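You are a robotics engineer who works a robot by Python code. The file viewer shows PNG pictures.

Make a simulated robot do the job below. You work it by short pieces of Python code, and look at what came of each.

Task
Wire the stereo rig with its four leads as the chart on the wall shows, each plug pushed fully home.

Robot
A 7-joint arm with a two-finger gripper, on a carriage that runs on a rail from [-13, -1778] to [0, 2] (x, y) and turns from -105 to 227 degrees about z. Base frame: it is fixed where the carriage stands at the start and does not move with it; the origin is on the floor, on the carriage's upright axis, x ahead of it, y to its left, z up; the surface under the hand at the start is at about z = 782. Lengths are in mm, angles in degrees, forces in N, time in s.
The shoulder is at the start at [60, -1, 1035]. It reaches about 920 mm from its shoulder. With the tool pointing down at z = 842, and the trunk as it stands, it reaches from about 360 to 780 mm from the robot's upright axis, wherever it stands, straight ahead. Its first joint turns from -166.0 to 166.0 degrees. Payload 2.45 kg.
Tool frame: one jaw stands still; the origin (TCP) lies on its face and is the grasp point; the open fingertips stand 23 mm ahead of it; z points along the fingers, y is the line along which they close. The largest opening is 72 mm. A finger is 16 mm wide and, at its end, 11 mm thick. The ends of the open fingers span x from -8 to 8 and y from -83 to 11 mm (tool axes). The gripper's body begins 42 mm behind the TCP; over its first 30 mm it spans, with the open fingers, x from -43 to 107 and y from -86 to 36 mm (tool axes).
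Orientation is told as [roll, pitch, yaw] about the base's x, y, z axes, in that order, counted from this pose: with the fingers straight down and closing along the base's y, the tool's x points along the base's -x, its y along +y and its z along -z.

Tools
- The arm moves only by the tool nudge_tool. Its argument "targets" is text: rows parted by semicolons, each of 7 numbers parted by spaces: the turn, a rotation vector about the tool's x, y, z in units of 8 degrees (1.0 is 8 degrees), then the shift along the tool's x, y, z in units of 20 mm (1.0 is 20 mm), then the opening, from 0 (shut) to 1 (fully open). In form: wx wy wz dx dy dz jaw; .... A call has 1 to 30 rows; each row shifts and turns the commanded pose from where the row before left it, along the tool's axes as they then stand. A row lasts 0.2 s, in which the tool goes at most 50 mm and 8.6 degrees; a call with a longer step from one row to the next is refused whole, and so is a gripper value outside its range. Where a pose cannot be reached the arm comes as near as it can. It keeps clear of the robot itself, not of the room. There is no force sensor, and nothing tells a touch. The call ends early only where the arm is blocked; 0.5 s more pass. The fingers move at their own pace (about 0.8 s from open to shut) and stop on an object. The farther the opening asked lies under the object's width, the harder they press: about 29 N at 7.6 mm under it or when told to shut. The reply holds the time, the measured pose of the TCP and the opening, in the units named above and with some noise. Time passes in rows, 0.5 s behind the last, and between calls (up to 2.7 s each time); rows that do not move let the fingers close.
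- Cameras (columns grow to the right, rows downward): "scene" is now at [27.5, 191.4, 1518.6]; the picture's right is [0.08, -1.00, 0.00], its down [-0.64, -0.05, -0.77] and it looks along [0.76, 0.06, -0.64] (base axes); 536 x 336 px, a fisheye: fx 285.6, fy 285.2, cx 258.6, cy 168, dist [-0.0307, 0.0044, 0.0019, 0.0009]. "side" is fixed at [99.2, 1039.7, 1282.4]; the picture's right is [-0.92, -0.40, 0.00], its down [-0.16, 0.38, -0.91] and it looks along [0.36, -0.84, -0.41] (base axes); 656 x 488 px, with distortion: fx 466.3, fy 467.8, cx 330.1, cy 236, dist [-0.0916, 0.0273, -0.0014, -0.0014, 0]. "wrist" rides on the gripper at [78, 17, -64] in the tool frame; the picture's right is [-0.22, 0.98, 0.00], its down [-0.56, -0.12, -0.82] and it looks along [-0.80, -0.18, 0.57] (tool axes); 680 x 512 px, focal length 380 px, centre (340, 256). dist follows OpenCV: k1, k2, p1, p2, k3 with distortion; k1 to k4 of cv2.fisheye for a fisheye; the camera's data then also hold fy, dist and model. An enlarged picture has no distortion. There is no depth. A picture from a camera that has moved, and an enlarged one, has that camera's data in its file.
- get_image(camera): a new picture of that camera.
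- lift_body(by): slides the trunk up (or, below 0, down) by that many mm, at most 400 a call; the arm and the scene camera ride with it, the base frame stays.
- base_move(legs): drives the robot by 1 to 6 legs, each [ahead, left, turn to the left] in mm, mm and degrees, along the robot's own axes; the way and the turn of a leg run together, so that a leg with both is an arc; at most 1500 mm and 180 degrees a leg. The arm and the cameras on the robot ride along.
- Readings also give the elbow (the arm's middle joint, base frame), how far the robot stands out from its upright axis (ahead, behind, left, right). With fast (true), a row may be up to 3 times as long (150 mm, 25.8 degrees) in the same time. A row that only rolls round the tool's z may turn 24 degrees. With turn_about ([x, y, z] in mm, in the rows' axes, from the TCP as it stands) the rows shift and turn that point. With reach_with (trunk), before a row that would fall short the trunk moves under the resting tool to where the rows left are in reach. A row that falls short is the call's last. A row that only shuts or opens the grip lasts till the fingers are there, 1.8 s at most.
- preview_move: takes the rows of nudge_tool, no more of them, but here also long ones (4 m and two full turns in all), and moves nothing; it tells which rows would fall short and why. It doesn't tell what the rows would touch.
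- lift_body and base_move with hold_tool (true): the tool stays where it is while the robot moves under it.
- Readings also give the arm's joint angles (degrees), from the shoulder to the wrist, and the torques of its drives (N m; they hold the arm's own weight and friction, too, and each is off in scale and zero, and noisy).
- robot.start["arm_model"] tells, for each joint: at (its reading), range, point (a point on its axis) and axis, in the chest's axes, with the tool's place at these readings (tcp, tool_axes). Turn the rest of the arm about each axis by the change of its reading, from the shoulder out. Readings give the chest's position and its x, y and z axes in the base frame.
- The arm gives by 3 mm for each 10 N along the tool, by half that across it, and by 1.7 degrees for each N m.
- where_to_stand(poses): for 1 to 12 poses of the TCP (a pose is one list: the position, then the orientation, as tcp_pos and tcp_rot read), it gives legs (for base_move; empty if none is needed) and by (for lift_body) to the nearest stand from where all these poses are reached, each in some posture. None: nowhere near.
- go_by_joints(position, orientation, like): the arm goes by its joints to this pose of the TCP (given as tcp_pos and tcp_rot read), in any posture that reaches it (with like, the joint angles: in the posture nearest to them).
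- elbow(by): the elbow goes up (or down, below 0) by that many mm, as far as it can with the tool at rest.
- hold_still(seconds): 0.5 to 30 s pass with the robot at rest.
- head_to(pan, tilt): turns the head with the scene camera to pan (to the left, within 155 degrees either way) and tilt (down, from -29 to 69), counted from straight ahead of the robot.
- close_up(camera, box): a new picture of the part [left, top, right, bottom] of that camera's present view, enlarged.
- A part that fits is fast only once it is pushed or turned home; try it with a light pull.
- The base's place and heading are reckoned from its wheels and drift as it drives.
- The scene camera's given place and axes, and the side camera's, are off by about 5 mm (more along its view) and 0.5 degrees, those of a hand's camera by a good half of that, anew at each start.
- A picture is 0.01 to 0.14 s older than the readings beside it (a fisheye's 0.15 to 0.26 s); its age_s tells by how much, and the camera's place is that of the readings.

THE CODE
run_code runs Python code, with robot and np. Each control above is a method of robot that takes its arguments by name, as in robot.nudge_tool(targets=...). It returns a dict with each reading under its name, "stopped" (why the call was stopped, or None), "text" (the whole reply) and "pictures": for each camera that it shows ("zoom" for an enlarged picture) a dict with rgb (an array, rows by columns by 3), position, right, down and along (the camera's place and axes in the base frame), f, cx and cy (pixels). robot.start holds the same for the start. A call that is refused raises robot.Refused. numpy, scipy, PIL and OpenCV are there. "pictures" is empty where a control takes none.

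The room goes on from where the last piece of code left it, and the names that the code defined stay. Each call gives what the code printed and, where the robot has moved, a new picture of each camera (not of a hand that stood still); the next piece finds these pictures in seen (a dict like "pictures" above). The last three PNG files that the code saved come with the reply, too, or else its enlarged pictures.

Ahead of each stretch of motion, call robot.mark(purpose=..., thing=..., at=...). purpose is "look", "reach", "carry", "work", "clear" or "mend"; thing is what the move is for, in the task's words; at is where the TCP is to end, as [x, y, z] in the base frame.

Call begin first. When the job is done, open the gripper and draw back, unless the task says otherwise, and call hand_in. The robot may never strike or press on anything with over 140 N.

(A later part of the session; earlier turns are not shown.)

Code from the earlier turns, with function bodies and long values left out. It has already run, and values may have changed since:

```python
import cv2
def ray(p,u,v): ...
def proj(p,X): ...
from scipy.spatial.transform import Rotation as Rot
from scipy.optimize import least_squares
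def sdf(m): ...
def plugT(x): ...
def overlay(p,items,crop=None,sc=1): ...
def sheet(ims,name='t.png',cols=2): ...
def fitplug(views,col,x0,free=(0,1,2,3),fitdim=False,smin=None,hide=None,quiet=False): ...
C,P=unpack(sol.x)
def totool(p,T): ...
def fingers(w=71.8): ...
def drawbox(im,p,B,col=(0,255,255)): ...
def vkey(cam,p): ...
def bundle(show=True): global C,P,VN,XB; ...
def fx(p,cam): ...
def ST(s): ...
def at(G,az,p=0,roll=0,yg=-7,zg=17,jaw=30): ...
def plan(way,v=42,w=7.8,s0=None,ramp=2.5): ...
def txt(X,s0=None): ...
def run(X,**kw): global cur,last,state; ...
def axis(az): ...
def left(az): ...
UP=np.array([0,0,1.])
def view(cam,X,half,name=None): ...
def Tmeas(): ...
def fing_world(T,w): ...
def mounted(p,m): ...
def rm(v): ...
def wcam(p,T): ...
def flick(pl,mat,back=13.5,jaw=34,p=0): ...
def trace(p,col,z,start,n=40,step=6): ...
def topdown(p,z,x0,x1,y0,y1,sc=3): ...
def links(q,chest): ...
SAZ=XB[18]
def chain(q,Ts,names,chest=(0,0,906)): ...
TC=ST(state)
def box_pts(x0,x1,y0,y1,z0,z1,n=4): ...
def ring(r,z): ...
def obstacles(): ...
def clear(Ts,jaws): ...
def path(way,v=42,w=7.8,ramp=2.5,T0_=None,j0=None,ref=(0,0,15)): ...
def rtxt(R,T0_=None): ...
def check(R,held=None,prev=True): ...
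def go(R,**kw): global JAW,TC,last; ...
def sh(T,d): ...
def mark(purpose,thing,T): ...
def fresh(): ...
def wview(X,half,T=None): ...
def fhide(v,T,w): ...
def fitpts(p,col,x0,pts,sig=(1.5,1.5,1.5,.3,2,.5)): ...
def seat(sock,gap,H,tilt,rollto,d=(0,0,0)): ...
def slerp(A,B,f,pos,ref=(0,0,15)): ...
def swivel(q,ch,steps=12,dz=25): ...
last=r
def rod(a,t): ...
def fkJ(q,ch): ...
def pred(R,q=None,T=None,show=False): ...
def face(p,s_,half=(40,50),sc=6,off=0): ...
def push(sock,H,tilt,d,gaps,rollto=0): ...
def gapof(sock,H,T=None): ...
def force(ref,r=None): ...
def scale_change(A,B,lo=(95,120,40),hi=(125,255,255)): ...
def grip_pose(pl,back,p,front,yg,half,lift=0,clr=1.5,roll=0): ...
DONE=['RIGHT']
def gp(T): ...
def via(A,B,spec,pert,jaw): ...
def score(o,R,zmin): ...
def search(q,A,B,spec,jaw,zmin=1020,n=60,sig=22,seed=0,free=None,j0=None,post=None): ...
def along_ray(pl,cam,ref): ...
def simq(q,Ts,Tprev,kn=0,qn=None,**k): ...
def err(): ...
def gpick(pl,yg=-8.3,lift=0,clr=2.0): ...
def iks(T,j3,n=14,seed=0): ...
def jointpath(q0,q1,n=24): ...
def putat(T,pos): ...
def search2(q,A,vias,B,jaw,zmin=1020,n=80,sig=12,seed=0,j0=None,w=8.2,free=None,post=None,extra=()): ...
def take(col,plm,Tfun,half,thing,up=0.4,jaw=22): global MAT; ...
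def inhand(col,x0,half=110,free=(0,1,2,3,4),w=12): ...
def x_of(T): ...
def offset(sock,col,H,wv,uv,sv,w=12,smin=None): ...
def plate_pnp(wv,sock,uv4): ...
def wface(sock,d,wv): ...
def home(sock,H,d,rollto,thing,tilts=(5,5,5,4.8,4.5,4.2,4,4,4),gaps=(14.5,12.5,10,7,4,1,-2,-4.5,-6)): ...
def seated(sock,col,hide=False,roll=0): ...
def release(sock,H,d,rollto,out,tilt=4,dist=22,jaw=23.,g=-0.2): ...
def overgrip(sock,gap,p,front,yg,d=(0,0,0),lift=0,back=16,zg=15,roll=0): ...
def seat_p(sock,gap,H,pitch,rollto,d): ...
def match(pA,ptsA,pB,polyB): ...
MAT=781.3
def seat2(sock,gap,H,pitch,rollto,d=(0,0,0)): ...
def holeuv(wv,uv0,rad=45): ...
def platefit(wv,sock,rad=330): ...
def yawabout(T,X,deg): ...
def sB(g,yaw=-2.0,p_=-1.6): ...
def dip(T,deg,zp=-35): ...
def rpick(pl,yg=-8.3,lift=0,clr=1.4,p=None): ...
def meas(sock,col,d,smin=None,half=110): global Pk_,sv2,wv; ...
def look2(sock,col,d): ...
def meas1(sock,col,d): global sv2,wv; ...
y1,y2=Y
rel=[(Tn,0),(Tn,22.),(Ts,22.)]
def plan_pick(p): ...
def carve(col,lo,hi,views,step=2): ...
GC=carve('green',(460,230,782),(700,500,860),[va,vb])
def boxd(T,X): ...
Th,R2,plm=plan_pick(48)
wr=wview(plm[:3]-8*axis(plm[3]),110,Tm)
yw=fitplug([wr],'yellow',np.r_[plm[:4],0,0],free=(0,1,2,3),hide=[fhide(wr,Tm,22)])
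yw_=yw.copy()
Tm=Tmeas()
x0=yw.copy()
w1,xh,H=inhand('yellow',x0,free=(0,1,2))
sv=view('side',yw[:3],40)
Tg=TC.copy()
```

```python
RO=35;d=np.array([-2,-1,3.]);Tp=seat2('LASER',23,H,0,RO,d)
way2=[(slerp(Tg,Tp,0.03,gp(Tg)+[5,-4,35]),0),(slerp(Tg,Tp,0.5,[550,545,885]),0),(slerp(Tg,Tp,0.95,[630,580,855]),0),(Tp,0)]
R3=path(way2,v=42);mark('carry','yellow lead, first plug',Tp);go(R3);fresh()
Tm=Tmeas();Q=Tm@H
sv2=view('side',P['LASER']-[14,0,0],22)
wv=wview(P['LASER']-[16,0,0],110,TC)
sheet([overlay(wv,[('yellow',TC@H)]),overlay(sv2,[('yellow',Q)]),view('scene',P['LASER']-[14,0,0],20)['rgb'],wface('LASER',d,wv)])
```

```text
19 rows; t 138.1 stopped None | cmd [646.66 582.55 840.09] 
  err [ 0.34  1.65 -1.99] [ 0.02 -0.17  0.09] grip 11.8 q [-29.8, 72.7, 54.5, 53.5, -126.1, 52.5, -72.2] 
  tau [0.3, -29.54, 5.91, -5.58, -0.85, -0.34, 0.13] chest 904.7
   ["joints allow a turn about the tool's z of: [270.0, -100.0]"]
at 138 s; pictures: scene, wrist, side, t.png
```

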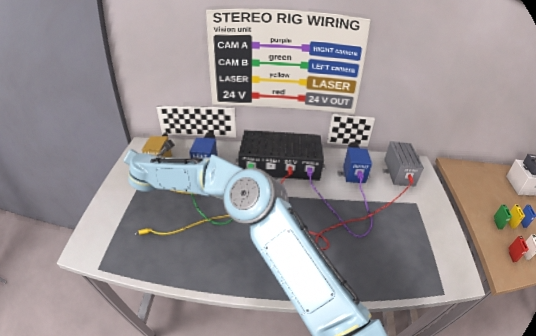

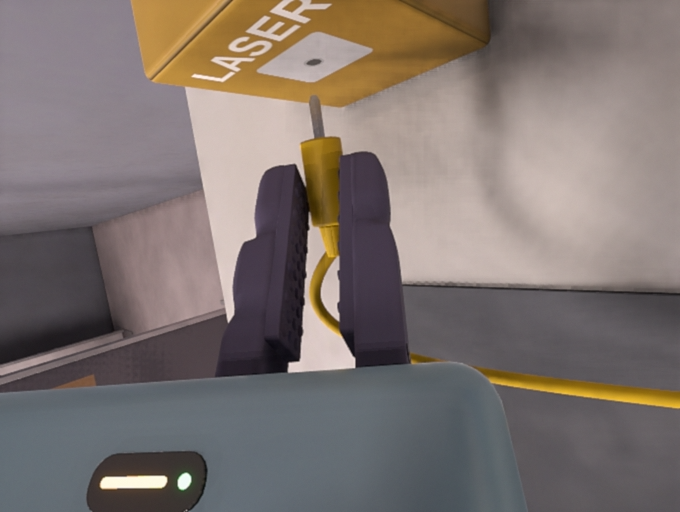

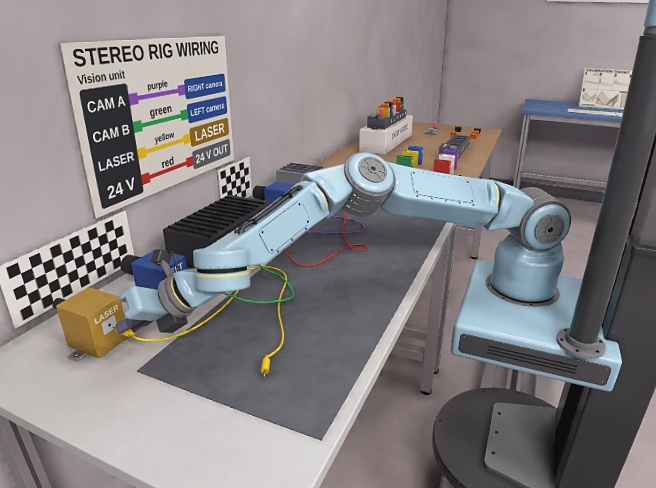

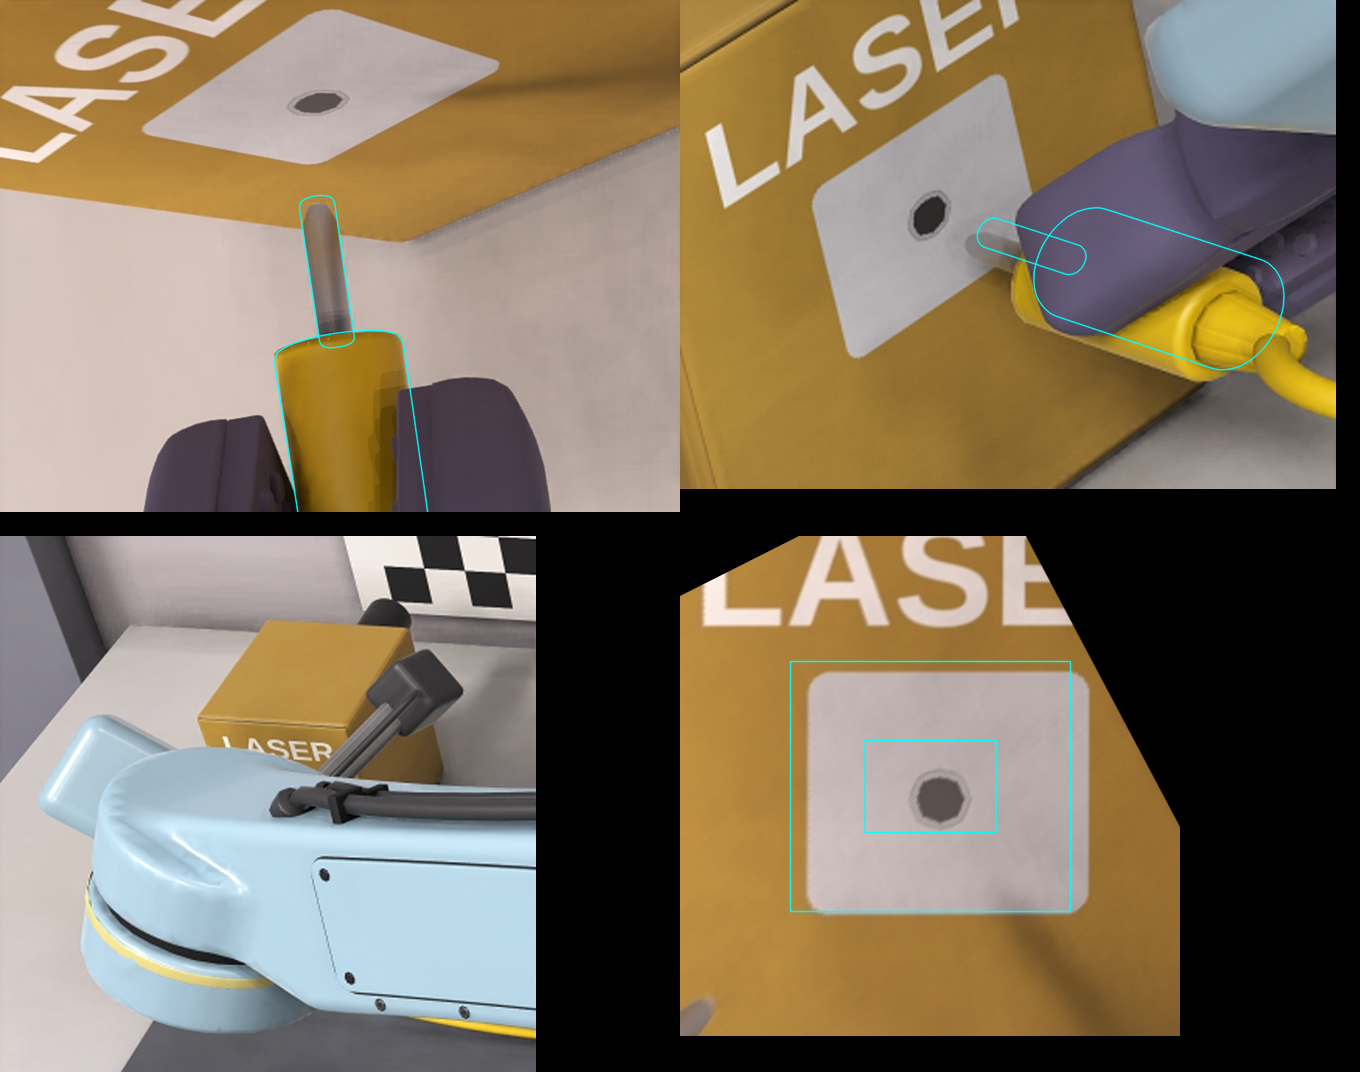

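```python
def gridim(v,box,sc,alpha=1.0,step=10,pts=()):
    x0,y0,x1,y1=box;a=cv2.resize(cv2.convertScaleAbs(v['rgb'][y0:y1,x0:x1],alpha=alpha),None,fx=sc,fy=sc,interpolation=cv2.INTER_CUBIC)
    for x in range(-(-x0//step)*step,x1,step):
        u=int((x-x0+.5)*sc);cv2.line(a,(u,0),(u,8),(0,0,255),1)
        if x%(2*step)==0: cv2.putText(a,str(x),(u-12,22),0,0.42,(0,0,255),1,cv2.LINE_AA)
    for y in range(-(-y0//step)*step,y1,step):
        u=int((y-y0+.5)*sc);cv2.line(a,(0,u),(8,u),(0,0,255),1)
        if y%(2*step)==0: cv2.putText(a,str(y),(10,u+4),0,0.42,(0,0,255),1,cv2.LINE_AA)
    for p_ in pts: cv2.circle(a,(int((p_[0]-x0+.5)*sc),int((p_[1]-y0+.5)*sc)),2,(0,255,0),-1)
    return a
print(proj(sv2,P['LASER']),sv2['f'])
sheet([gridim(sv2,(220,175,380,345),5,1.2),gridim(wv,(260,70,390,240),5,1.1)])
```

```text
[247.47 214.39] 6514.3
at 138 s; pictures: t.png
```

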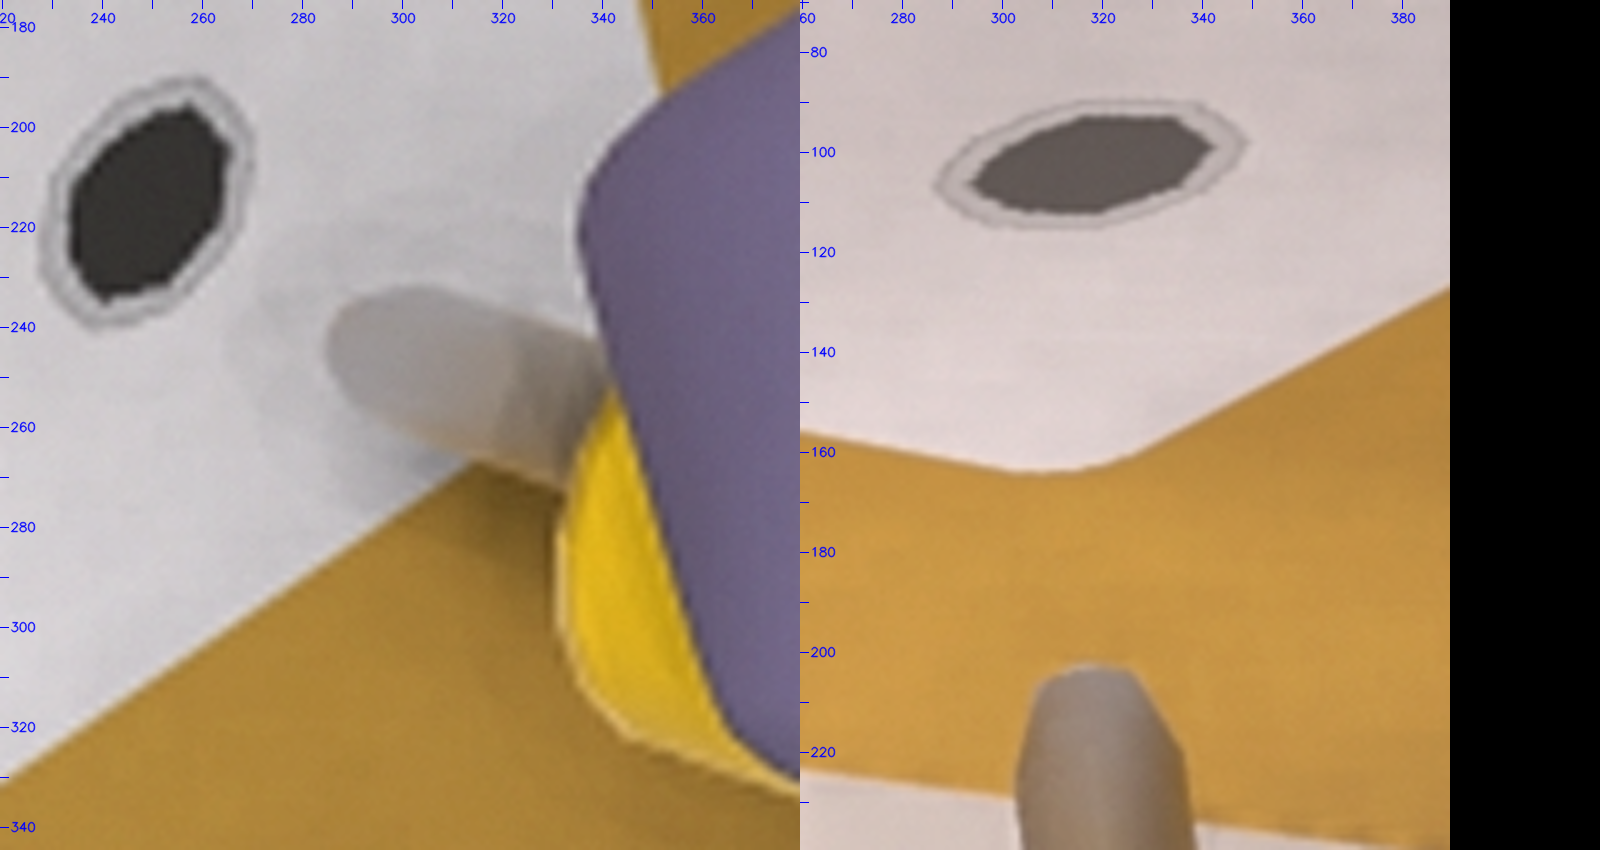

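```python
def offs2(sock,wv,hw,tw,sv,hs,ts,L=14):
    Q=TC@H;tip=Q[:3,3]+L*Q[:3,0]
    o,u=ray(wv,*tw);tipw=o+u*((tip-o)@u)
    o2,u2=ray(sv,*hs);hS=o2+u2*((P[sock]-o2)@u2)
    o,u=ray(wv,*hw)
    f=lambda t:proj(sv,hS-(o+t[0]*u-tipw))-ts
    s=least_squares(f,[np.linalg.norm(P[sock]-o)]);D=o+s.x[0]*u-tipw
    dd=tip+D-P[sock]
    print('tip model miss',(tipw-tip).round(2),'hole-tip (along,left,up)',np.array([D@axis(SAZ),D@left(SAZ),D[2]]).round(2),'res px',s.fun.round(1),'d',dd.round(2),'d meas',(dd+err()).round(2));return dd
d2=offs2('LASER',wv,(318,102.3),(316.5,205),sv2,(249.3,215.2),(290,244.5))
# plug axis direction as the side camera sees it
Q=Tmeas()@H;xq=x_of(Q);print(xq)
xs=fitpts(sv2,'yellow',xq,[(331,285),(333,305),(345,322),(380,334),(450,359),(510,380),(535,376),(555,272),(574,285)],sig=(3,3,3,1,3,.1))
sheet([overlay(sv2,[('yellow',xs)]),gridim(sv2,(420,240,640,420),3,1.0)])
```

```text
tip model miss [-0.49  0.12 -0.1 ] hole-tip (along,left,up) [ 8.87 -2.3   0.01] res px [-1.4 -1.2] d [-2.15 -3.3   3.01] d meas [-1.81 -1.65  1.02]
[675.8  598.08 827.6   -0.42   0.17  35.03]
[677.81 599.73 826.83  -0.98   0.61  35.03] [ 2.02  1.65 -0.77 -0.56  0.43 -0.  ] res px [-0.77 -0.01  0.74 -0.52 -0.31 -0.2  -1.11 -1.64  0.24]
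at 138 s; pictures: t.png
```

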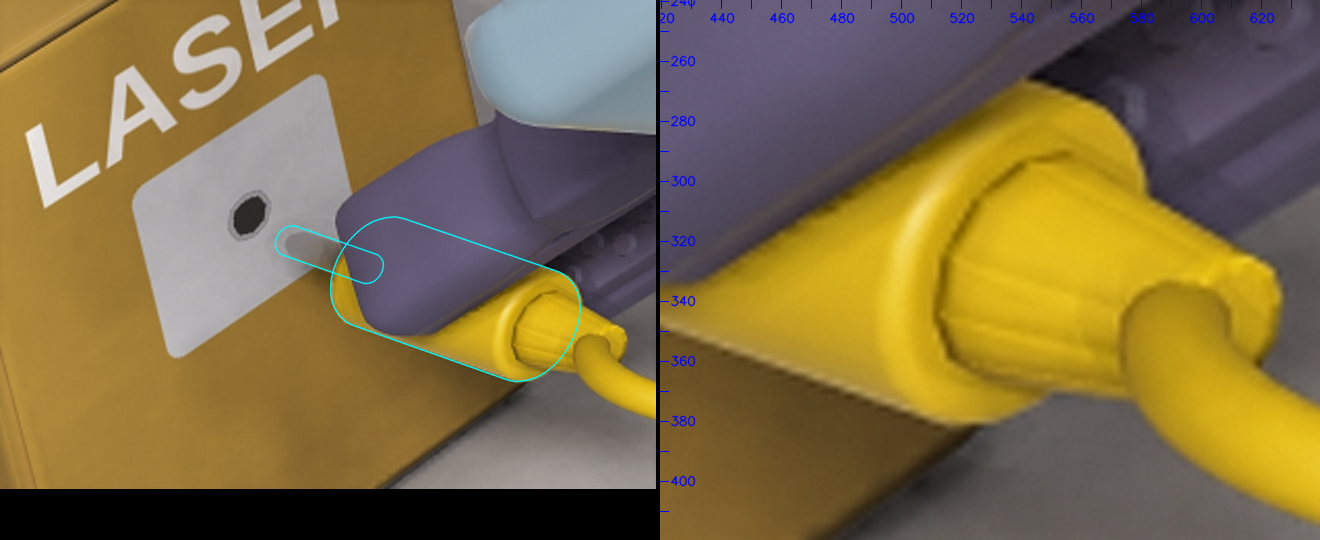

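```python
d=d2.copy();T1=seat2('LASER',16.8,H,0,RO,d);R=path([(T1,0)],v=8,ramp=1.5)
mark('carry','yellow lead, first plug',T1);go(R);fresh()
def pair(sock,d,half=22):
    global sv2,wv
    sv2=view('side',P[sock]-[14,0,0],half);wv=wview((TC@H@[13,0,0,1])[:3],60,TC)
    hs=proj(sv2,P[sock]).astype(int)
    print('hole exp',proj(wv,P[sock]+d),hs)
    sheet([gridim(sv2,(hs[0]-40,hs[1]-50,hs[0]+90,hs[1]+80),5,1.2),gridim(wv,(240,160,440,340),3.6,1.2)])
pair('LASER',d)
```

```text
3 rows; t 139.0 stopped None | cmd [652.71 580.19 840.1 ] 
  err [ 0.79  2.31 -0.4 ] [ 0.13 -0.01 -0.01] grip 11.8 q [-29.7, 73.1, 54.6, 52.1, -125.1, 51.7, -73.5] 
  tau [0.46, -29.03, 6.21, -5.98, -0.87, -0.56, 0.16] chest 904.7
   ["joints allow a turn about the tool's z of: [270.0, -100.0]"]
hole exp [327.02 183.  ] [247 214]
at 139 s; pictures: scene, wrist, side, t.png
```

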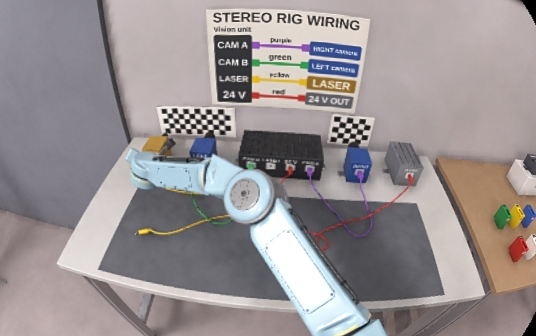

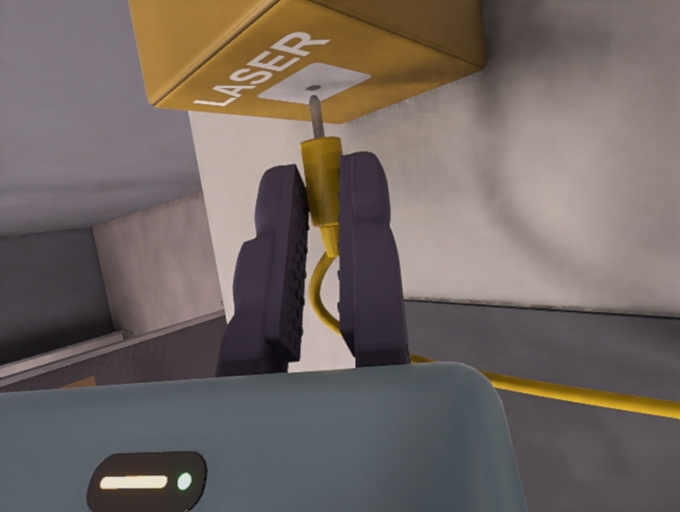

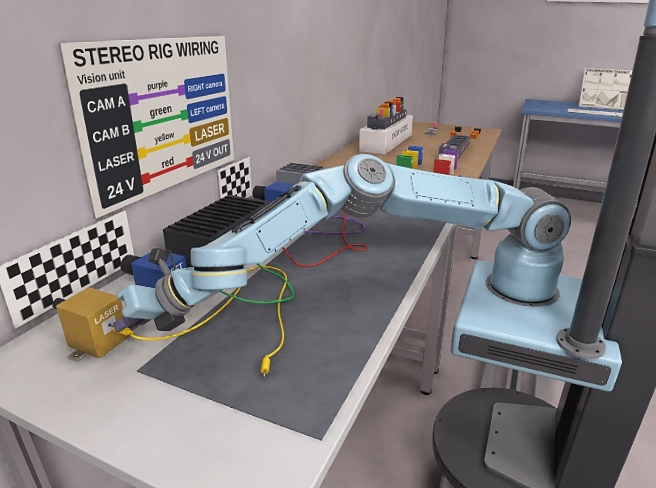

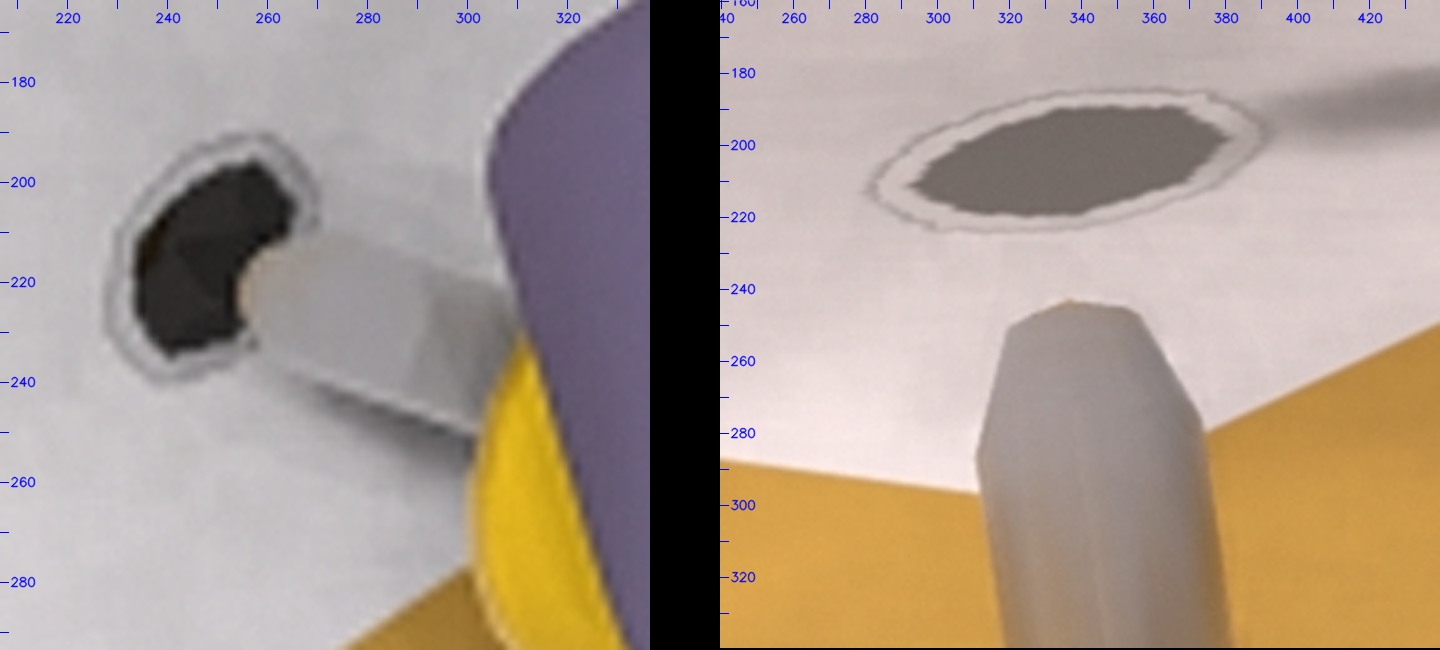

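```python
d2=offs2('LASER',wv,(336.5,204.3),(338,248),sv2,(249.3,215.2),(259.5,223))
if np.abs((d2-d)[1:]).max()<1.2:
    ref=last;d=d2.copy()
    R=[(seat2('LASER',g,H,0,RO,d),0) for g in (15,13,10,7,4.5)]
    mark('work','yellow lead, first plug',seat2('LASER',0,H,0,RO,d));go(R);fresh()
    print(force(ref).round(1),gapof('LASER',H))
    sv2=view('side',P['LASER']-[14,0,0],22);wv=wview((Tmeas()@H)[:3,3]-[4,0,0],110,Tmeas());sheet([sv2['rgb'],overlay(wv,[('yellow',Tmeas()@H)])])
```

```text
tip model miss [-0.53  0.07 -0.16] hole-tip (along,left,up) [ 2.08 -0.53  0.15] res px [-0.9 -0.7] d [-2.88 -3.82  3.16] d meas [-2.09 -1.52  2.76]
5 rows; t 140.3 stopped None | cmd [664.28 579.56 840.25] 
  err [ 0.42  2.54 -1.75] [0.07 0.04 0.53] grip 11.8 q [-29.8, 74.0, 55.0, 49.2, -122.8, 50.3, -76.6] 
  tau [3.99, -31.32, 5.69, -8.38, -1.28, -0.22, 0.11] chest 905.2
   ["joints allow a turn about the tool's z of: [270.0, -100.0]"]
[ 3.2 -2.5  2.7] [ 7.08 -1.03  1.41]
at 140 s; pictures: scene, wrist, side, t.png
```

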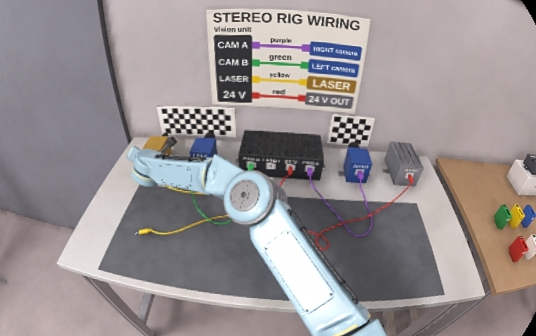

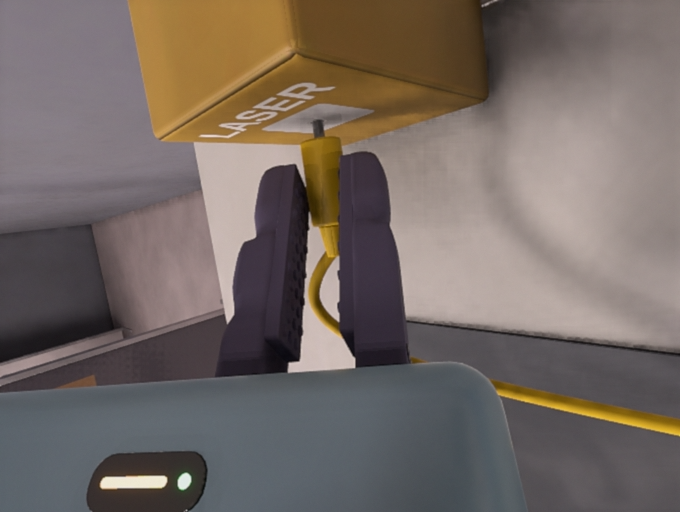

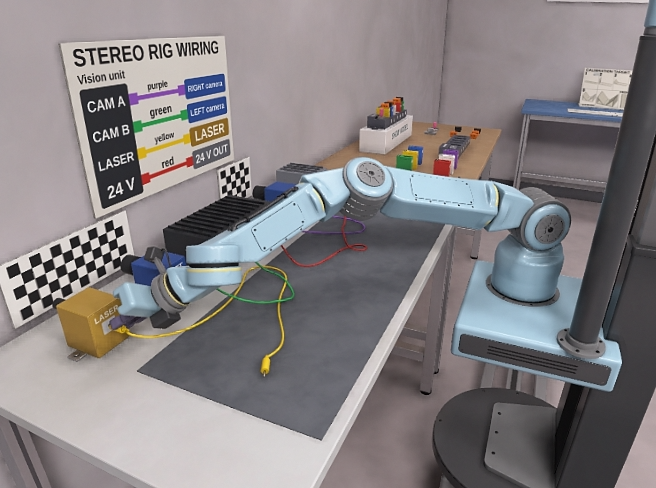

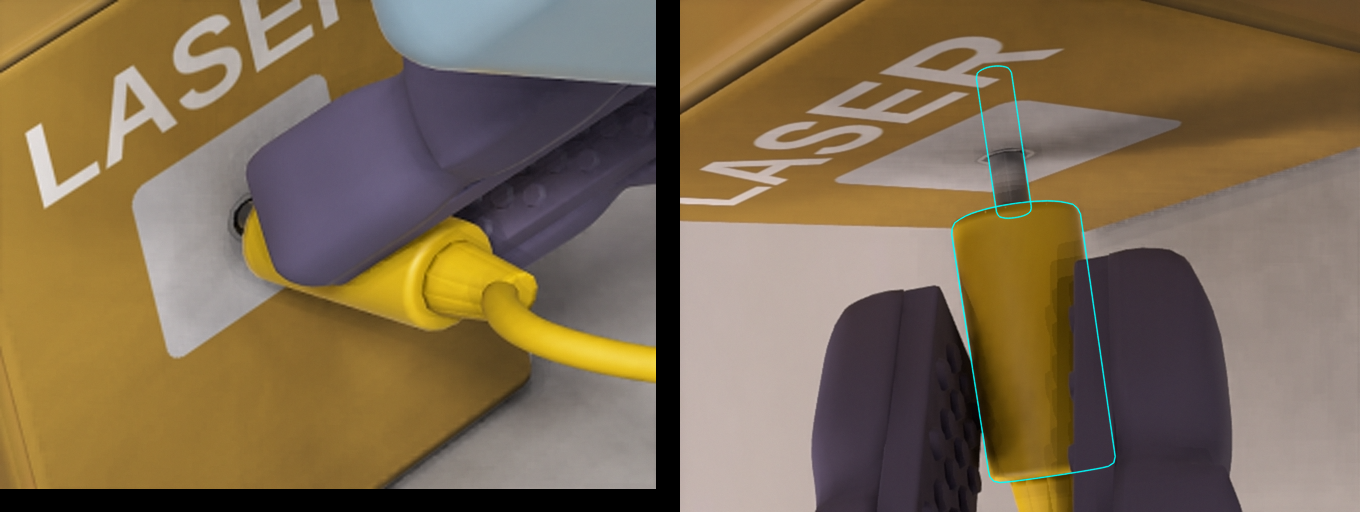

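```python
R=[(seat2('LASER',g,H,0,RO,d+k*np.array([0,.7,-.8])),0) for g,k in ((2,0),(-1,.2),(-4,.5),(-6.2,.8),(-7.5,1))]
go(R);fresh()
print(force(ref).round(1),gapof('LASER',H))
sv2=view('side',P['LASER']-[14,0,0],22);wv=wview((Tmeas()@H)[:3,3]-[4,0,0],110,Tmeas())
sheet([overlay(sv2,[('yellow',np.r_[P['LASER'],SAZ,0,0])]),overlay(wv,[('yellow',Tmeas()@H)]),sv2['rgb'],wv['rgb']])
```

```text
5 rows; t 141.4 stopped None | cmd [676.28 580.15 839.45] 
  err [-4.78  1.45 -0.05] [-0.03  0.34  0.54] grip 11.8 q [-30.3, 75.0, 55.3, 46.3, -120.9, 49.5, -79.4] 
  tau [8.31, -30.31, 3.49, -10.62, -2.13, -0.72, 0.22] chest 903.5
   ["joints allow a turn about the tool's z of: [270.0, -90.0]"]
[13.8  0.9  0.2] [ 0.34 -1.48  2.14]
at 141 s; pictures: scene, wrist, side, t.png
```

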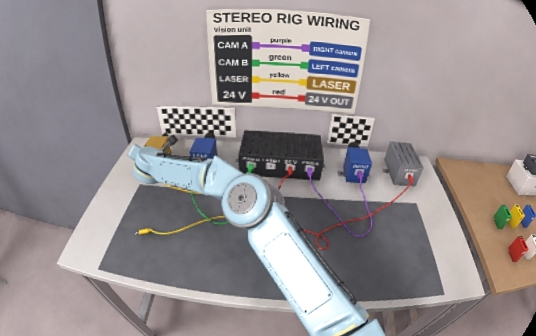

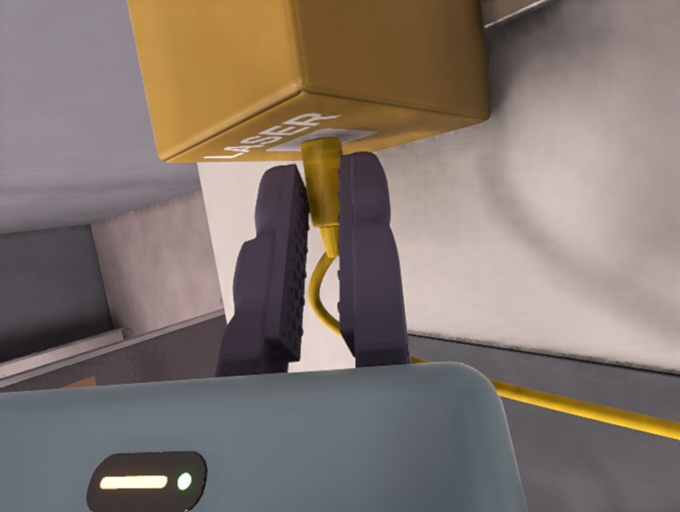

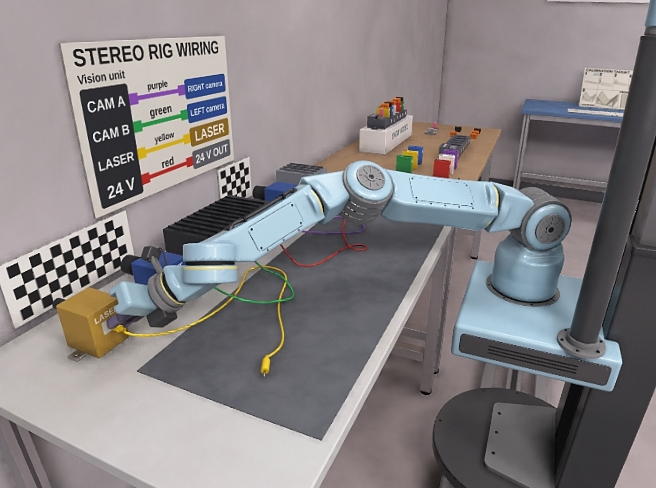

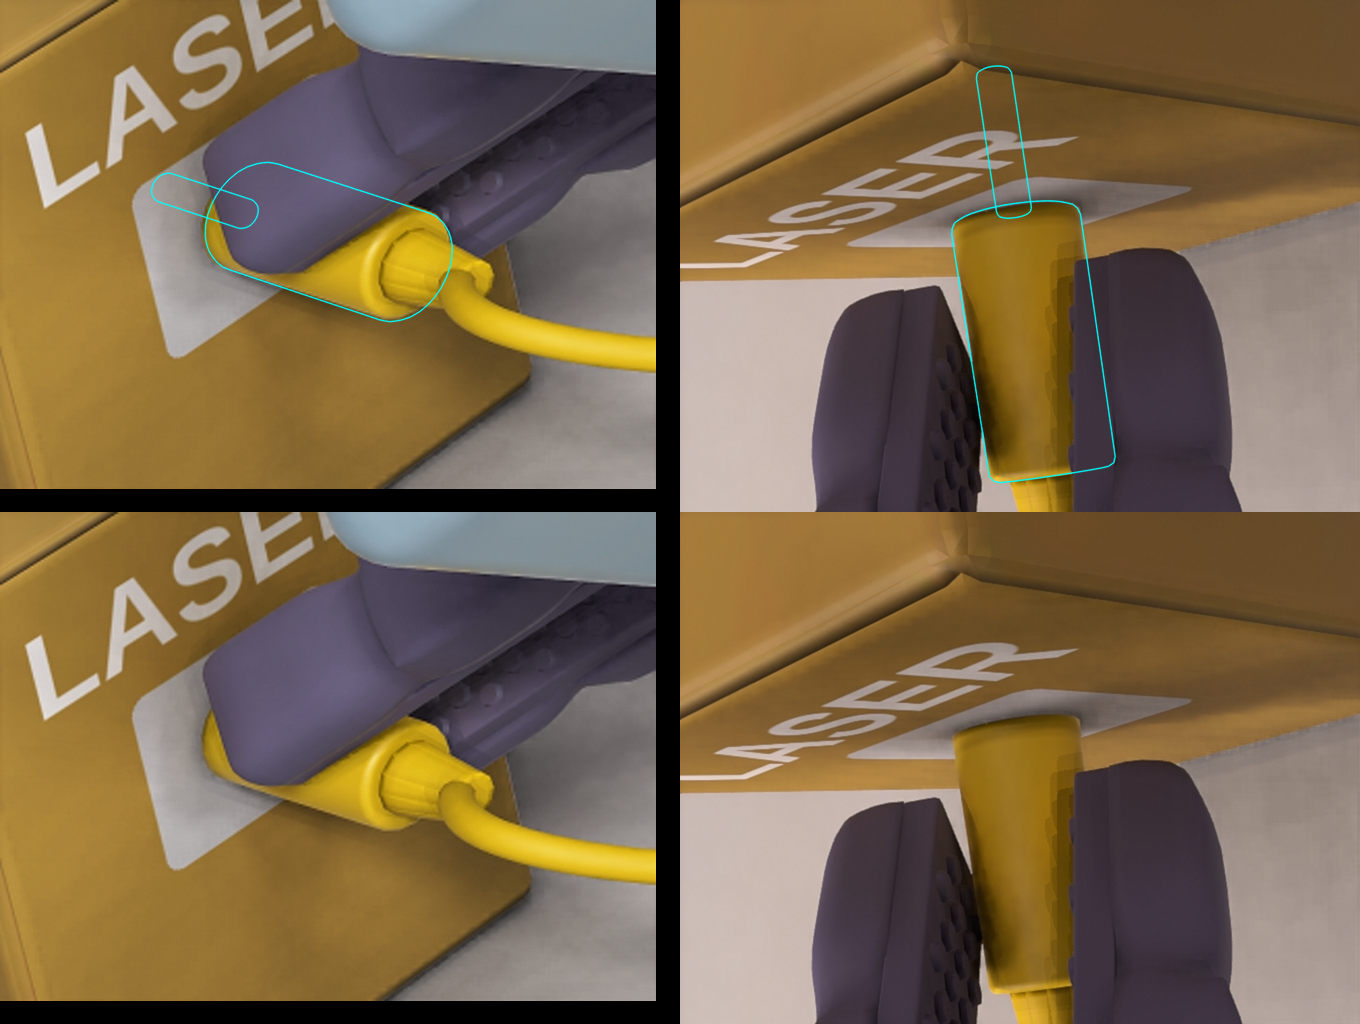

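```python
svA=sv2
R=[(seat2('LASER',g,H,0,RO,d+k*np.array([0,.7,-.8])),0) for g,k in ((-9.4,1.1),(-9.4,1.1),(-5.5,.7),(-1.5,.2),(1.5,0))]
go(R);fresh()
print(force(ref).round(1),gapof('LASER',H))
sv2=view('side',P['LASER']-[14,0,0],22);wv=wview((Tmeas()@H)[:3,3]-[4,0,0],110,Tmeas())
sheet([gridim(svA,(180,160,460,340),2.4),gridim(sv2,(180,160,460,340),2.4),overlay(sv2,[('yellow',np.r_[P['LASER'],SAZ,0,0])]),overlay(wv,[('yellow',Tmeas()@H)])])
va=view('side',y2[:3]-10*axis(115),30);vb=view('scene',y2[:3]-10*axis(115),22)
y2n=fitplug([va,vb],'yellow',y2,free=(0,1,2,3))
```

```text
5 rows; t 142.7 stopped None | cmd [667.28 579.53 840.25] 
  err [ 4.22  1.97 -1.25] [ 0.13 -0.01  0.29] grip 11.8 q [-30.3, 74.5, 54.5, 47.2, -121.7, 49.5, -77.7] 
  tau [1.59, -30.33, 5.4, -6.27, -0.85, 0.07, 0.18] chest 903.9
   ["joints allow a turn about the tool's z of: [270.0, -100.0]"]
[-3.  -5.1  1.9] [ 0.21 -1.68  1.95]
yellow [427.   548.06 786.9  114.84   0.     0.  ]  med res 0.14
at 143 s; pictures: scene, wrist, side, t.png
```

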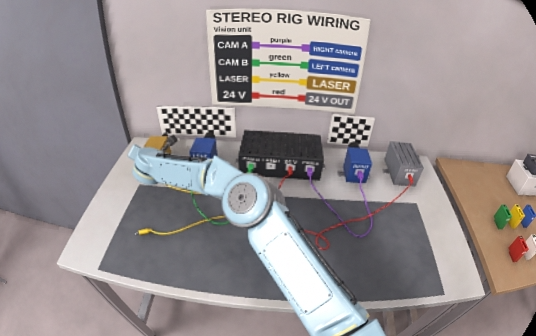

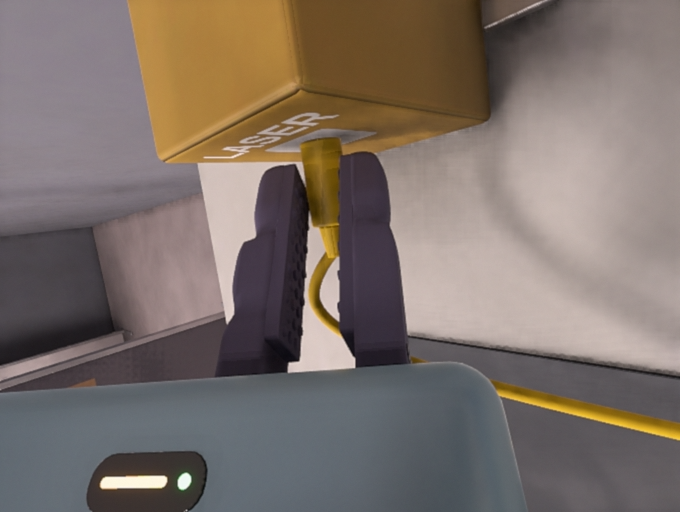

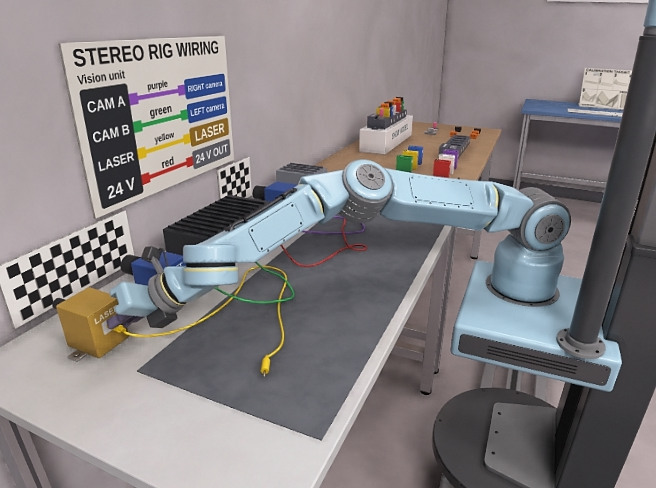

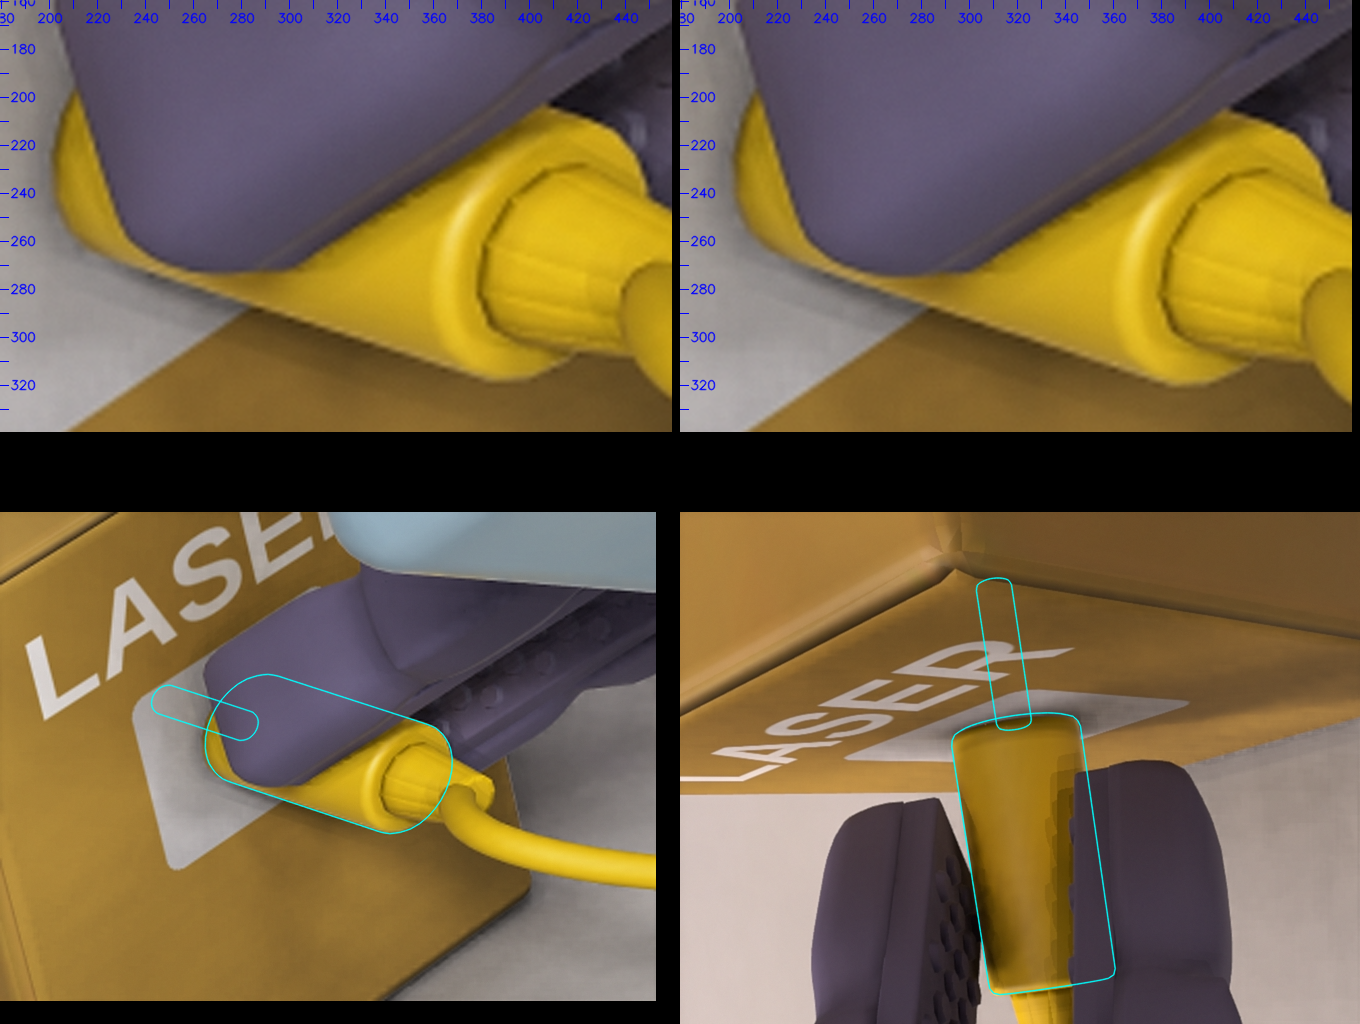

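```python
DONE.append('LASER');y2=y2n
Tn=seat2('LASER',-1.2,H,0,RO,d+[0,.1,-.2]);Ts=sh(Tn,3*Tn[:3,1]);upr=np.cross(axis(SAZ),-Tn[:3,1]);print(upr,Tn[:3,1])
rel=[(Tn,0),(Tn,22.),(Ts,22.)]
PR=42;plm=y2.copy();plm[:3]+=[-1.5,-4,1];Th=rpick(plm,-9,lift=26)
way=[(sh(Ts,-14*axis(SAZ)+22*upr),22.),(slerp(Ts,Th,0.15,[610,562,880]),22.),(slerp(Ts,Th,0.55,[530,535,895]),22.),(slerp(Ts,Th,0.95,[455,512,855]),22.),(Th,22.)]
R2=path(way,T0_=Ts,j0=22.,v=42);check(rel+R2);o=pred(rel+R2,show=True);print(min(min(boxd(T,GC[GC[:,0]>490]).values()) for T,_ in R2))
Tg=rpick(plm,-6,0);Hh=np.linalg.inv(Tg)@plugT(np.r_[plm[:2],MAT+6.5,plm[3],0,0])
Tp=seat2('LAS',23,Hh,0,0,(-2.5,-.5,3))
way2=[(slerp(Tg,Tp,0.03,gp(Tg)+[0,-5,35]),0),(slerp(Tg,Tp,0.3,[440,420,885]),0),(slerp(Tg,Tp,0.7,[500,265,900]),0),(slerp(Tg,Tp,0.97,[605,205,872]),0),(Tp,0)]
R3=path(way2,T0_=Tg,j0=0,v=42);ins=[(seat2('LAS',g,Hh,0,0,(-2.5,-.5,3)),0) for g in(10,0)]
o3=pred([(Tg,0)]+R3+ins,q=o[-1,:7],T=Th,show=True);clear([T for T,_ in R3+ins],[12]*30);print([min(boxd(T,GC[GC[:,0]>490]).values()) for T,_ in R3+ins])
```

```text
[-0.01 -0.57  0.82] [-0.01 -0.82 -0.57]
22 rows
near: {'fing-LASER': (7.6, 1), 'fing-plugLASER': (0.0, 0)}
every row is in reach
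[[ -31.   75.   55.   46. -121.   50.  -79.  386.  229.  988.    0.]
 [ -31.   75.   55.   46. -121.   50.  -79.  386.  229.  988.    0.]
 [ -30.   75.   55.   47. -121.   49.  -78.  388.  227.  990.    0.]
 [ -29.   73.   54.   50. -122.   50.  -76.  390.  220.  999.    0.]
 [ -27.   69.   54.   57. -124.   52.  -73.  392.  203. 1025.    0.]
 [ -24.   65.   55.   67. -126.   49.  -72.  394.  180. 1053.    0.]
 [ -21.   63.   57.   73. -127.   45.  -73.  396.  162. 1068.    0.]
 [ -18.   61.   58.   78. -127.   40.  -76.  398.  145. 1080.    0.]
 [ -16.   60.   59.   81. -126.   35.  -80.  400.  130. 1088.    0.]
 [ -14.   59.   59.   84. -123.   29.  -85.  400.  117. 1096.    0.]
 [ -12.   58.   58.   86. -117.   22.  -93.  398.  107. 1105.    0.]
 [ -12.   55.   55.   87. -104.   14. -105.  391.  103. 1118.    0.]
 [ -10.   56.   59.   87.  -83.   13. -133.  398.   91. 1113.    0.]
 [  -6.   61.   68.   87.  -77.   21. -155.  417.   71. 1087.    0.]
 [  -4.   65.   75.   87.  -74.   28. -171.  430.   60. 1065.    0.]
 [  -3.   72.   81.   92.  -90.   40. -171.  446.   60. 1021.   47.]
 [-164.  -83.  -50.   38. -131. -164.   70.  452.  -82.  980.  472.]
 [-164.  -63.  -58.   21. -164. -162.   22.  407.  -66. 1108.  559.]
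 [-164.  -63.  -61.   21. -164. -160.   17.  408.  -65. 1106.  563.]
 [-164.  -64.  -65.   19. -164. -158.   11.  413.  -65. 1098.  579.]
 [-164.  -65.  -67.   20. -164. -158.    8.  418.  -66. 1088.  595.]
 [-164.  -66.  -73.   19. -164. -153.    2.  421.  -65. 1081.  601.]]
pred q [-164.  -66.  -73.   19. -164. -153.    2.] elbow [ 421.  -65. 1081.] min elbow z 980.0 max err 600.7 limit margin [ 0.  1. 66. 17.  0.  0.  1.]
72.9
[[-164.  -60. -123.   22. -119. -155.  -28.  417.  -69. 1088.   15.]
 [-164.  -61. -114.   23. -125. -155.  -24.  417.  -66. 1090.   13.]
 [-164.  -58. -120.   22. -119. -155.  -23.  409.  -66. 1104.   19.]
 [-164.  -53. -142.   21. -100. -155.  -23.  396.  -72. 1123.   21.]
 [-164.  -51. -147.   20.  -85. -154.  -22.  387.  -72. 1136.   59.]
 [-161.  -51. -147.   18.  -85. -153.  -19.  382.  -88. 1137.   60.]
 [-160.  -50. -147.   15.  -79. -151.  -16.  379.  -96. 1139.   90.]
 [-157.  -51. -147.   12.  -83. -148.  -14.  376. -114. 1135.   79.]
 [-154.  -52. -146.   12. -116. -134.  -17.  377. -128. 1127.    6.]
 [-150.  -50. -143.   18. -127. -123.  -21.  359. -144. 1141.   10.]
 [-147.  -51. -132.   18. -142. -117.  -18.  355. -155. 1139.   14.]
 [-147.  -51. -139.   18. -141. -112.  -17.  354. -158. 1139.   20.]
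 [-148.  -50. -147.   17. -137. -108.  -15.  352. -159. 1140.   29.]
 [-149.  -51. -147.   15. -135. -105.  -12.  357. -154. 1137.   55.]
 [-151.  -51. -147.   13. -125. -102.  -10.  363. -146. 1135.  117.]
 [-150.  -53. -147.   13. -139.  -96.   -6.  368. -151. 1124.   86.]
 [-151.  -55. -147.   12. -153.  -91.   -1.  375. -153. 1113.   78.]
 [-152.  -57. -147.   11. -164.  -88.    4.  386. -152. 1095.   94.]
 [-152.  -60. -147.    9. -164.  -87.    3.  394. -152. 1081.  103.]
 [-153.  -61. -147.    7. -164.  -87.    3.  401. -151. 1069.  104.]
 [-154.  -63. -147.    5. -164.  -88.    3.  406. -147. 1063.  115.]
 [-155.  -64. -147.    3. -164.  -89.    3.  410. -144. 1056.  124.]]
pred q [-155.  -64. -147.    3. -164.  -89.    3.] elbow [ 410. -144. 1056.] min elbow z 1056.0 max err 123.8 limit margin [  0.  20.   0.   1.   0.   9. 144.]
near: {'fing-table': (9.7, 0), 'fing-VU': (6.4, 20)}
[62.3, 76.0, 85.8, 88.5, 96.4, 106.4, 120.7, 131.1, 141.4, 151.6, 159.2, 160.5, 153.6, 140.7, 129.3, 113.4, 72.1, 46.6, 38.4, 31.3, 25.9]
at 143 s; pictures: scene, wrist, side
```

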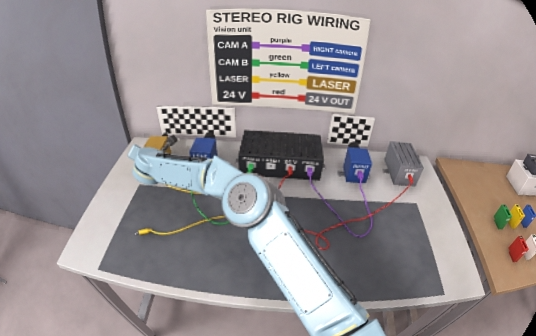

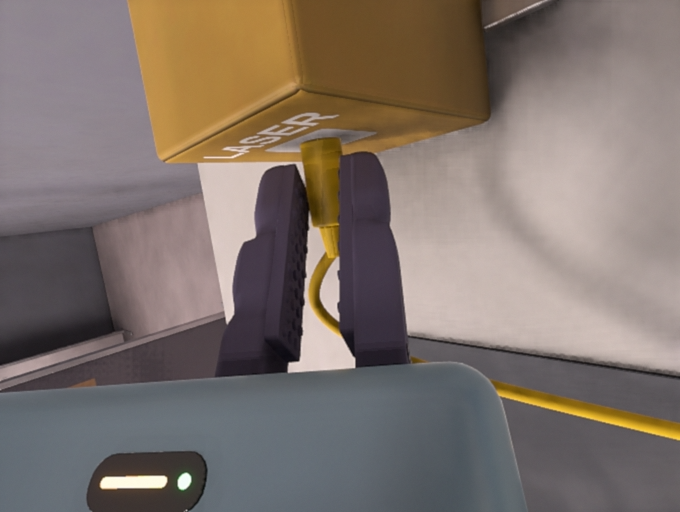

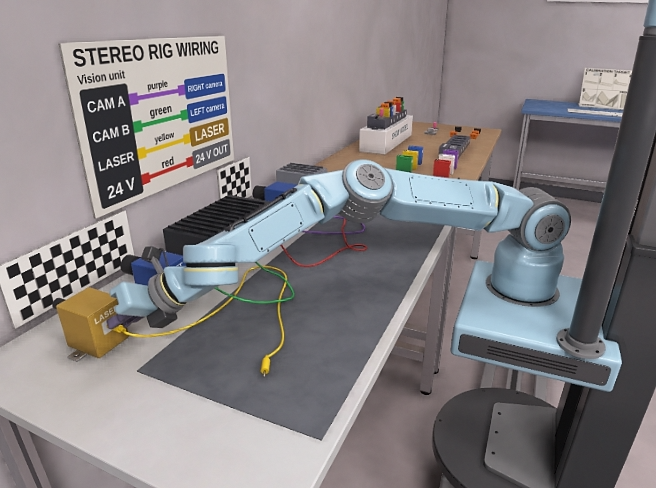

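```python
def rotw(T,rv):
    M=T.copy();M[:3,:3]=Rot.from_rotvec(np.radians(rv)).as_matrix()@T[:3,:3];return putat(M,gp(T))
def mk(a,b=0):
    vs=[]
    for f,pos,k in((0.15,[610,562,880],0.5),(0.55,[530,535,895],1),(0.95,[455,512,855],0.25)):
        T=slerp(Ts,Th,f,pos);hz=np.cross(T[:3,2],UP);hz/=np.linalg.norm(hz)
        vs.append((rotw(T,k*(a*hz+b*T[:3,2])),22.))
    return path([(sh(Ts,-14*axis(SAZ)+22*upr),22.)]+vs+[(Th,22.)],T0_=Ts,j0=22.,v=42)
for a in(0,4,8,12,16,20):
    R2=mk(a);print(a,len(R2),end=' ');o=pred(rel+R2)
```

```text
0 19 pred q [-164.  -66.  -73.   19. -164. -153.    2.] elbow [ 421.  -65. 1081.] min elbow z 980.0 max err 600.7 limit margin [ 0.  1. 66. 17.  0.  0.  1.]
4 19 pred q [ -26.   52.   30.   81. -142.  -46.  -78.] elbow [ 358.  169. 1125.] min elbow z 988.0 max err 0.0 limit margin [133.  43.  88.  44.  22. 112.  89.]
8 20 pred q [ -21.   56.   41.   81. -157.  -43.  -69.] elbow [ 378.  150. 1110.] min elbow z 988.0 max err 0.0 limit margin [133.  43.  86.  44.   7. 112.  93.]
12 20 pred q [ -19.   57.   45.   81. -164.  -43.  -65.] elbow [ 387.  142. 1102.] min elbow z 988.0 max err 0.0 limit margin [133.  43.  83.  44.   0. 112.  93.]
16 20 pred q [ -19.   57.   45.   81. -164.  -43.  -65.] elbow [ 387.  142. 1102.] min elbow z 988.0 max err 0.0 limit margin [133.  43.  77.  44.   0. 112.  93.]
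20 20 pred q [ -20.   56.   42.   81. -160.  -43.  -68.] elbow [ 381.  147. 1107.] min elbow z 984.0 max err 0.0 limit margin [133.  40.  66.  44.   0. 112.  86.]
at 143 s; pictures: none, as the robot has not moved
```

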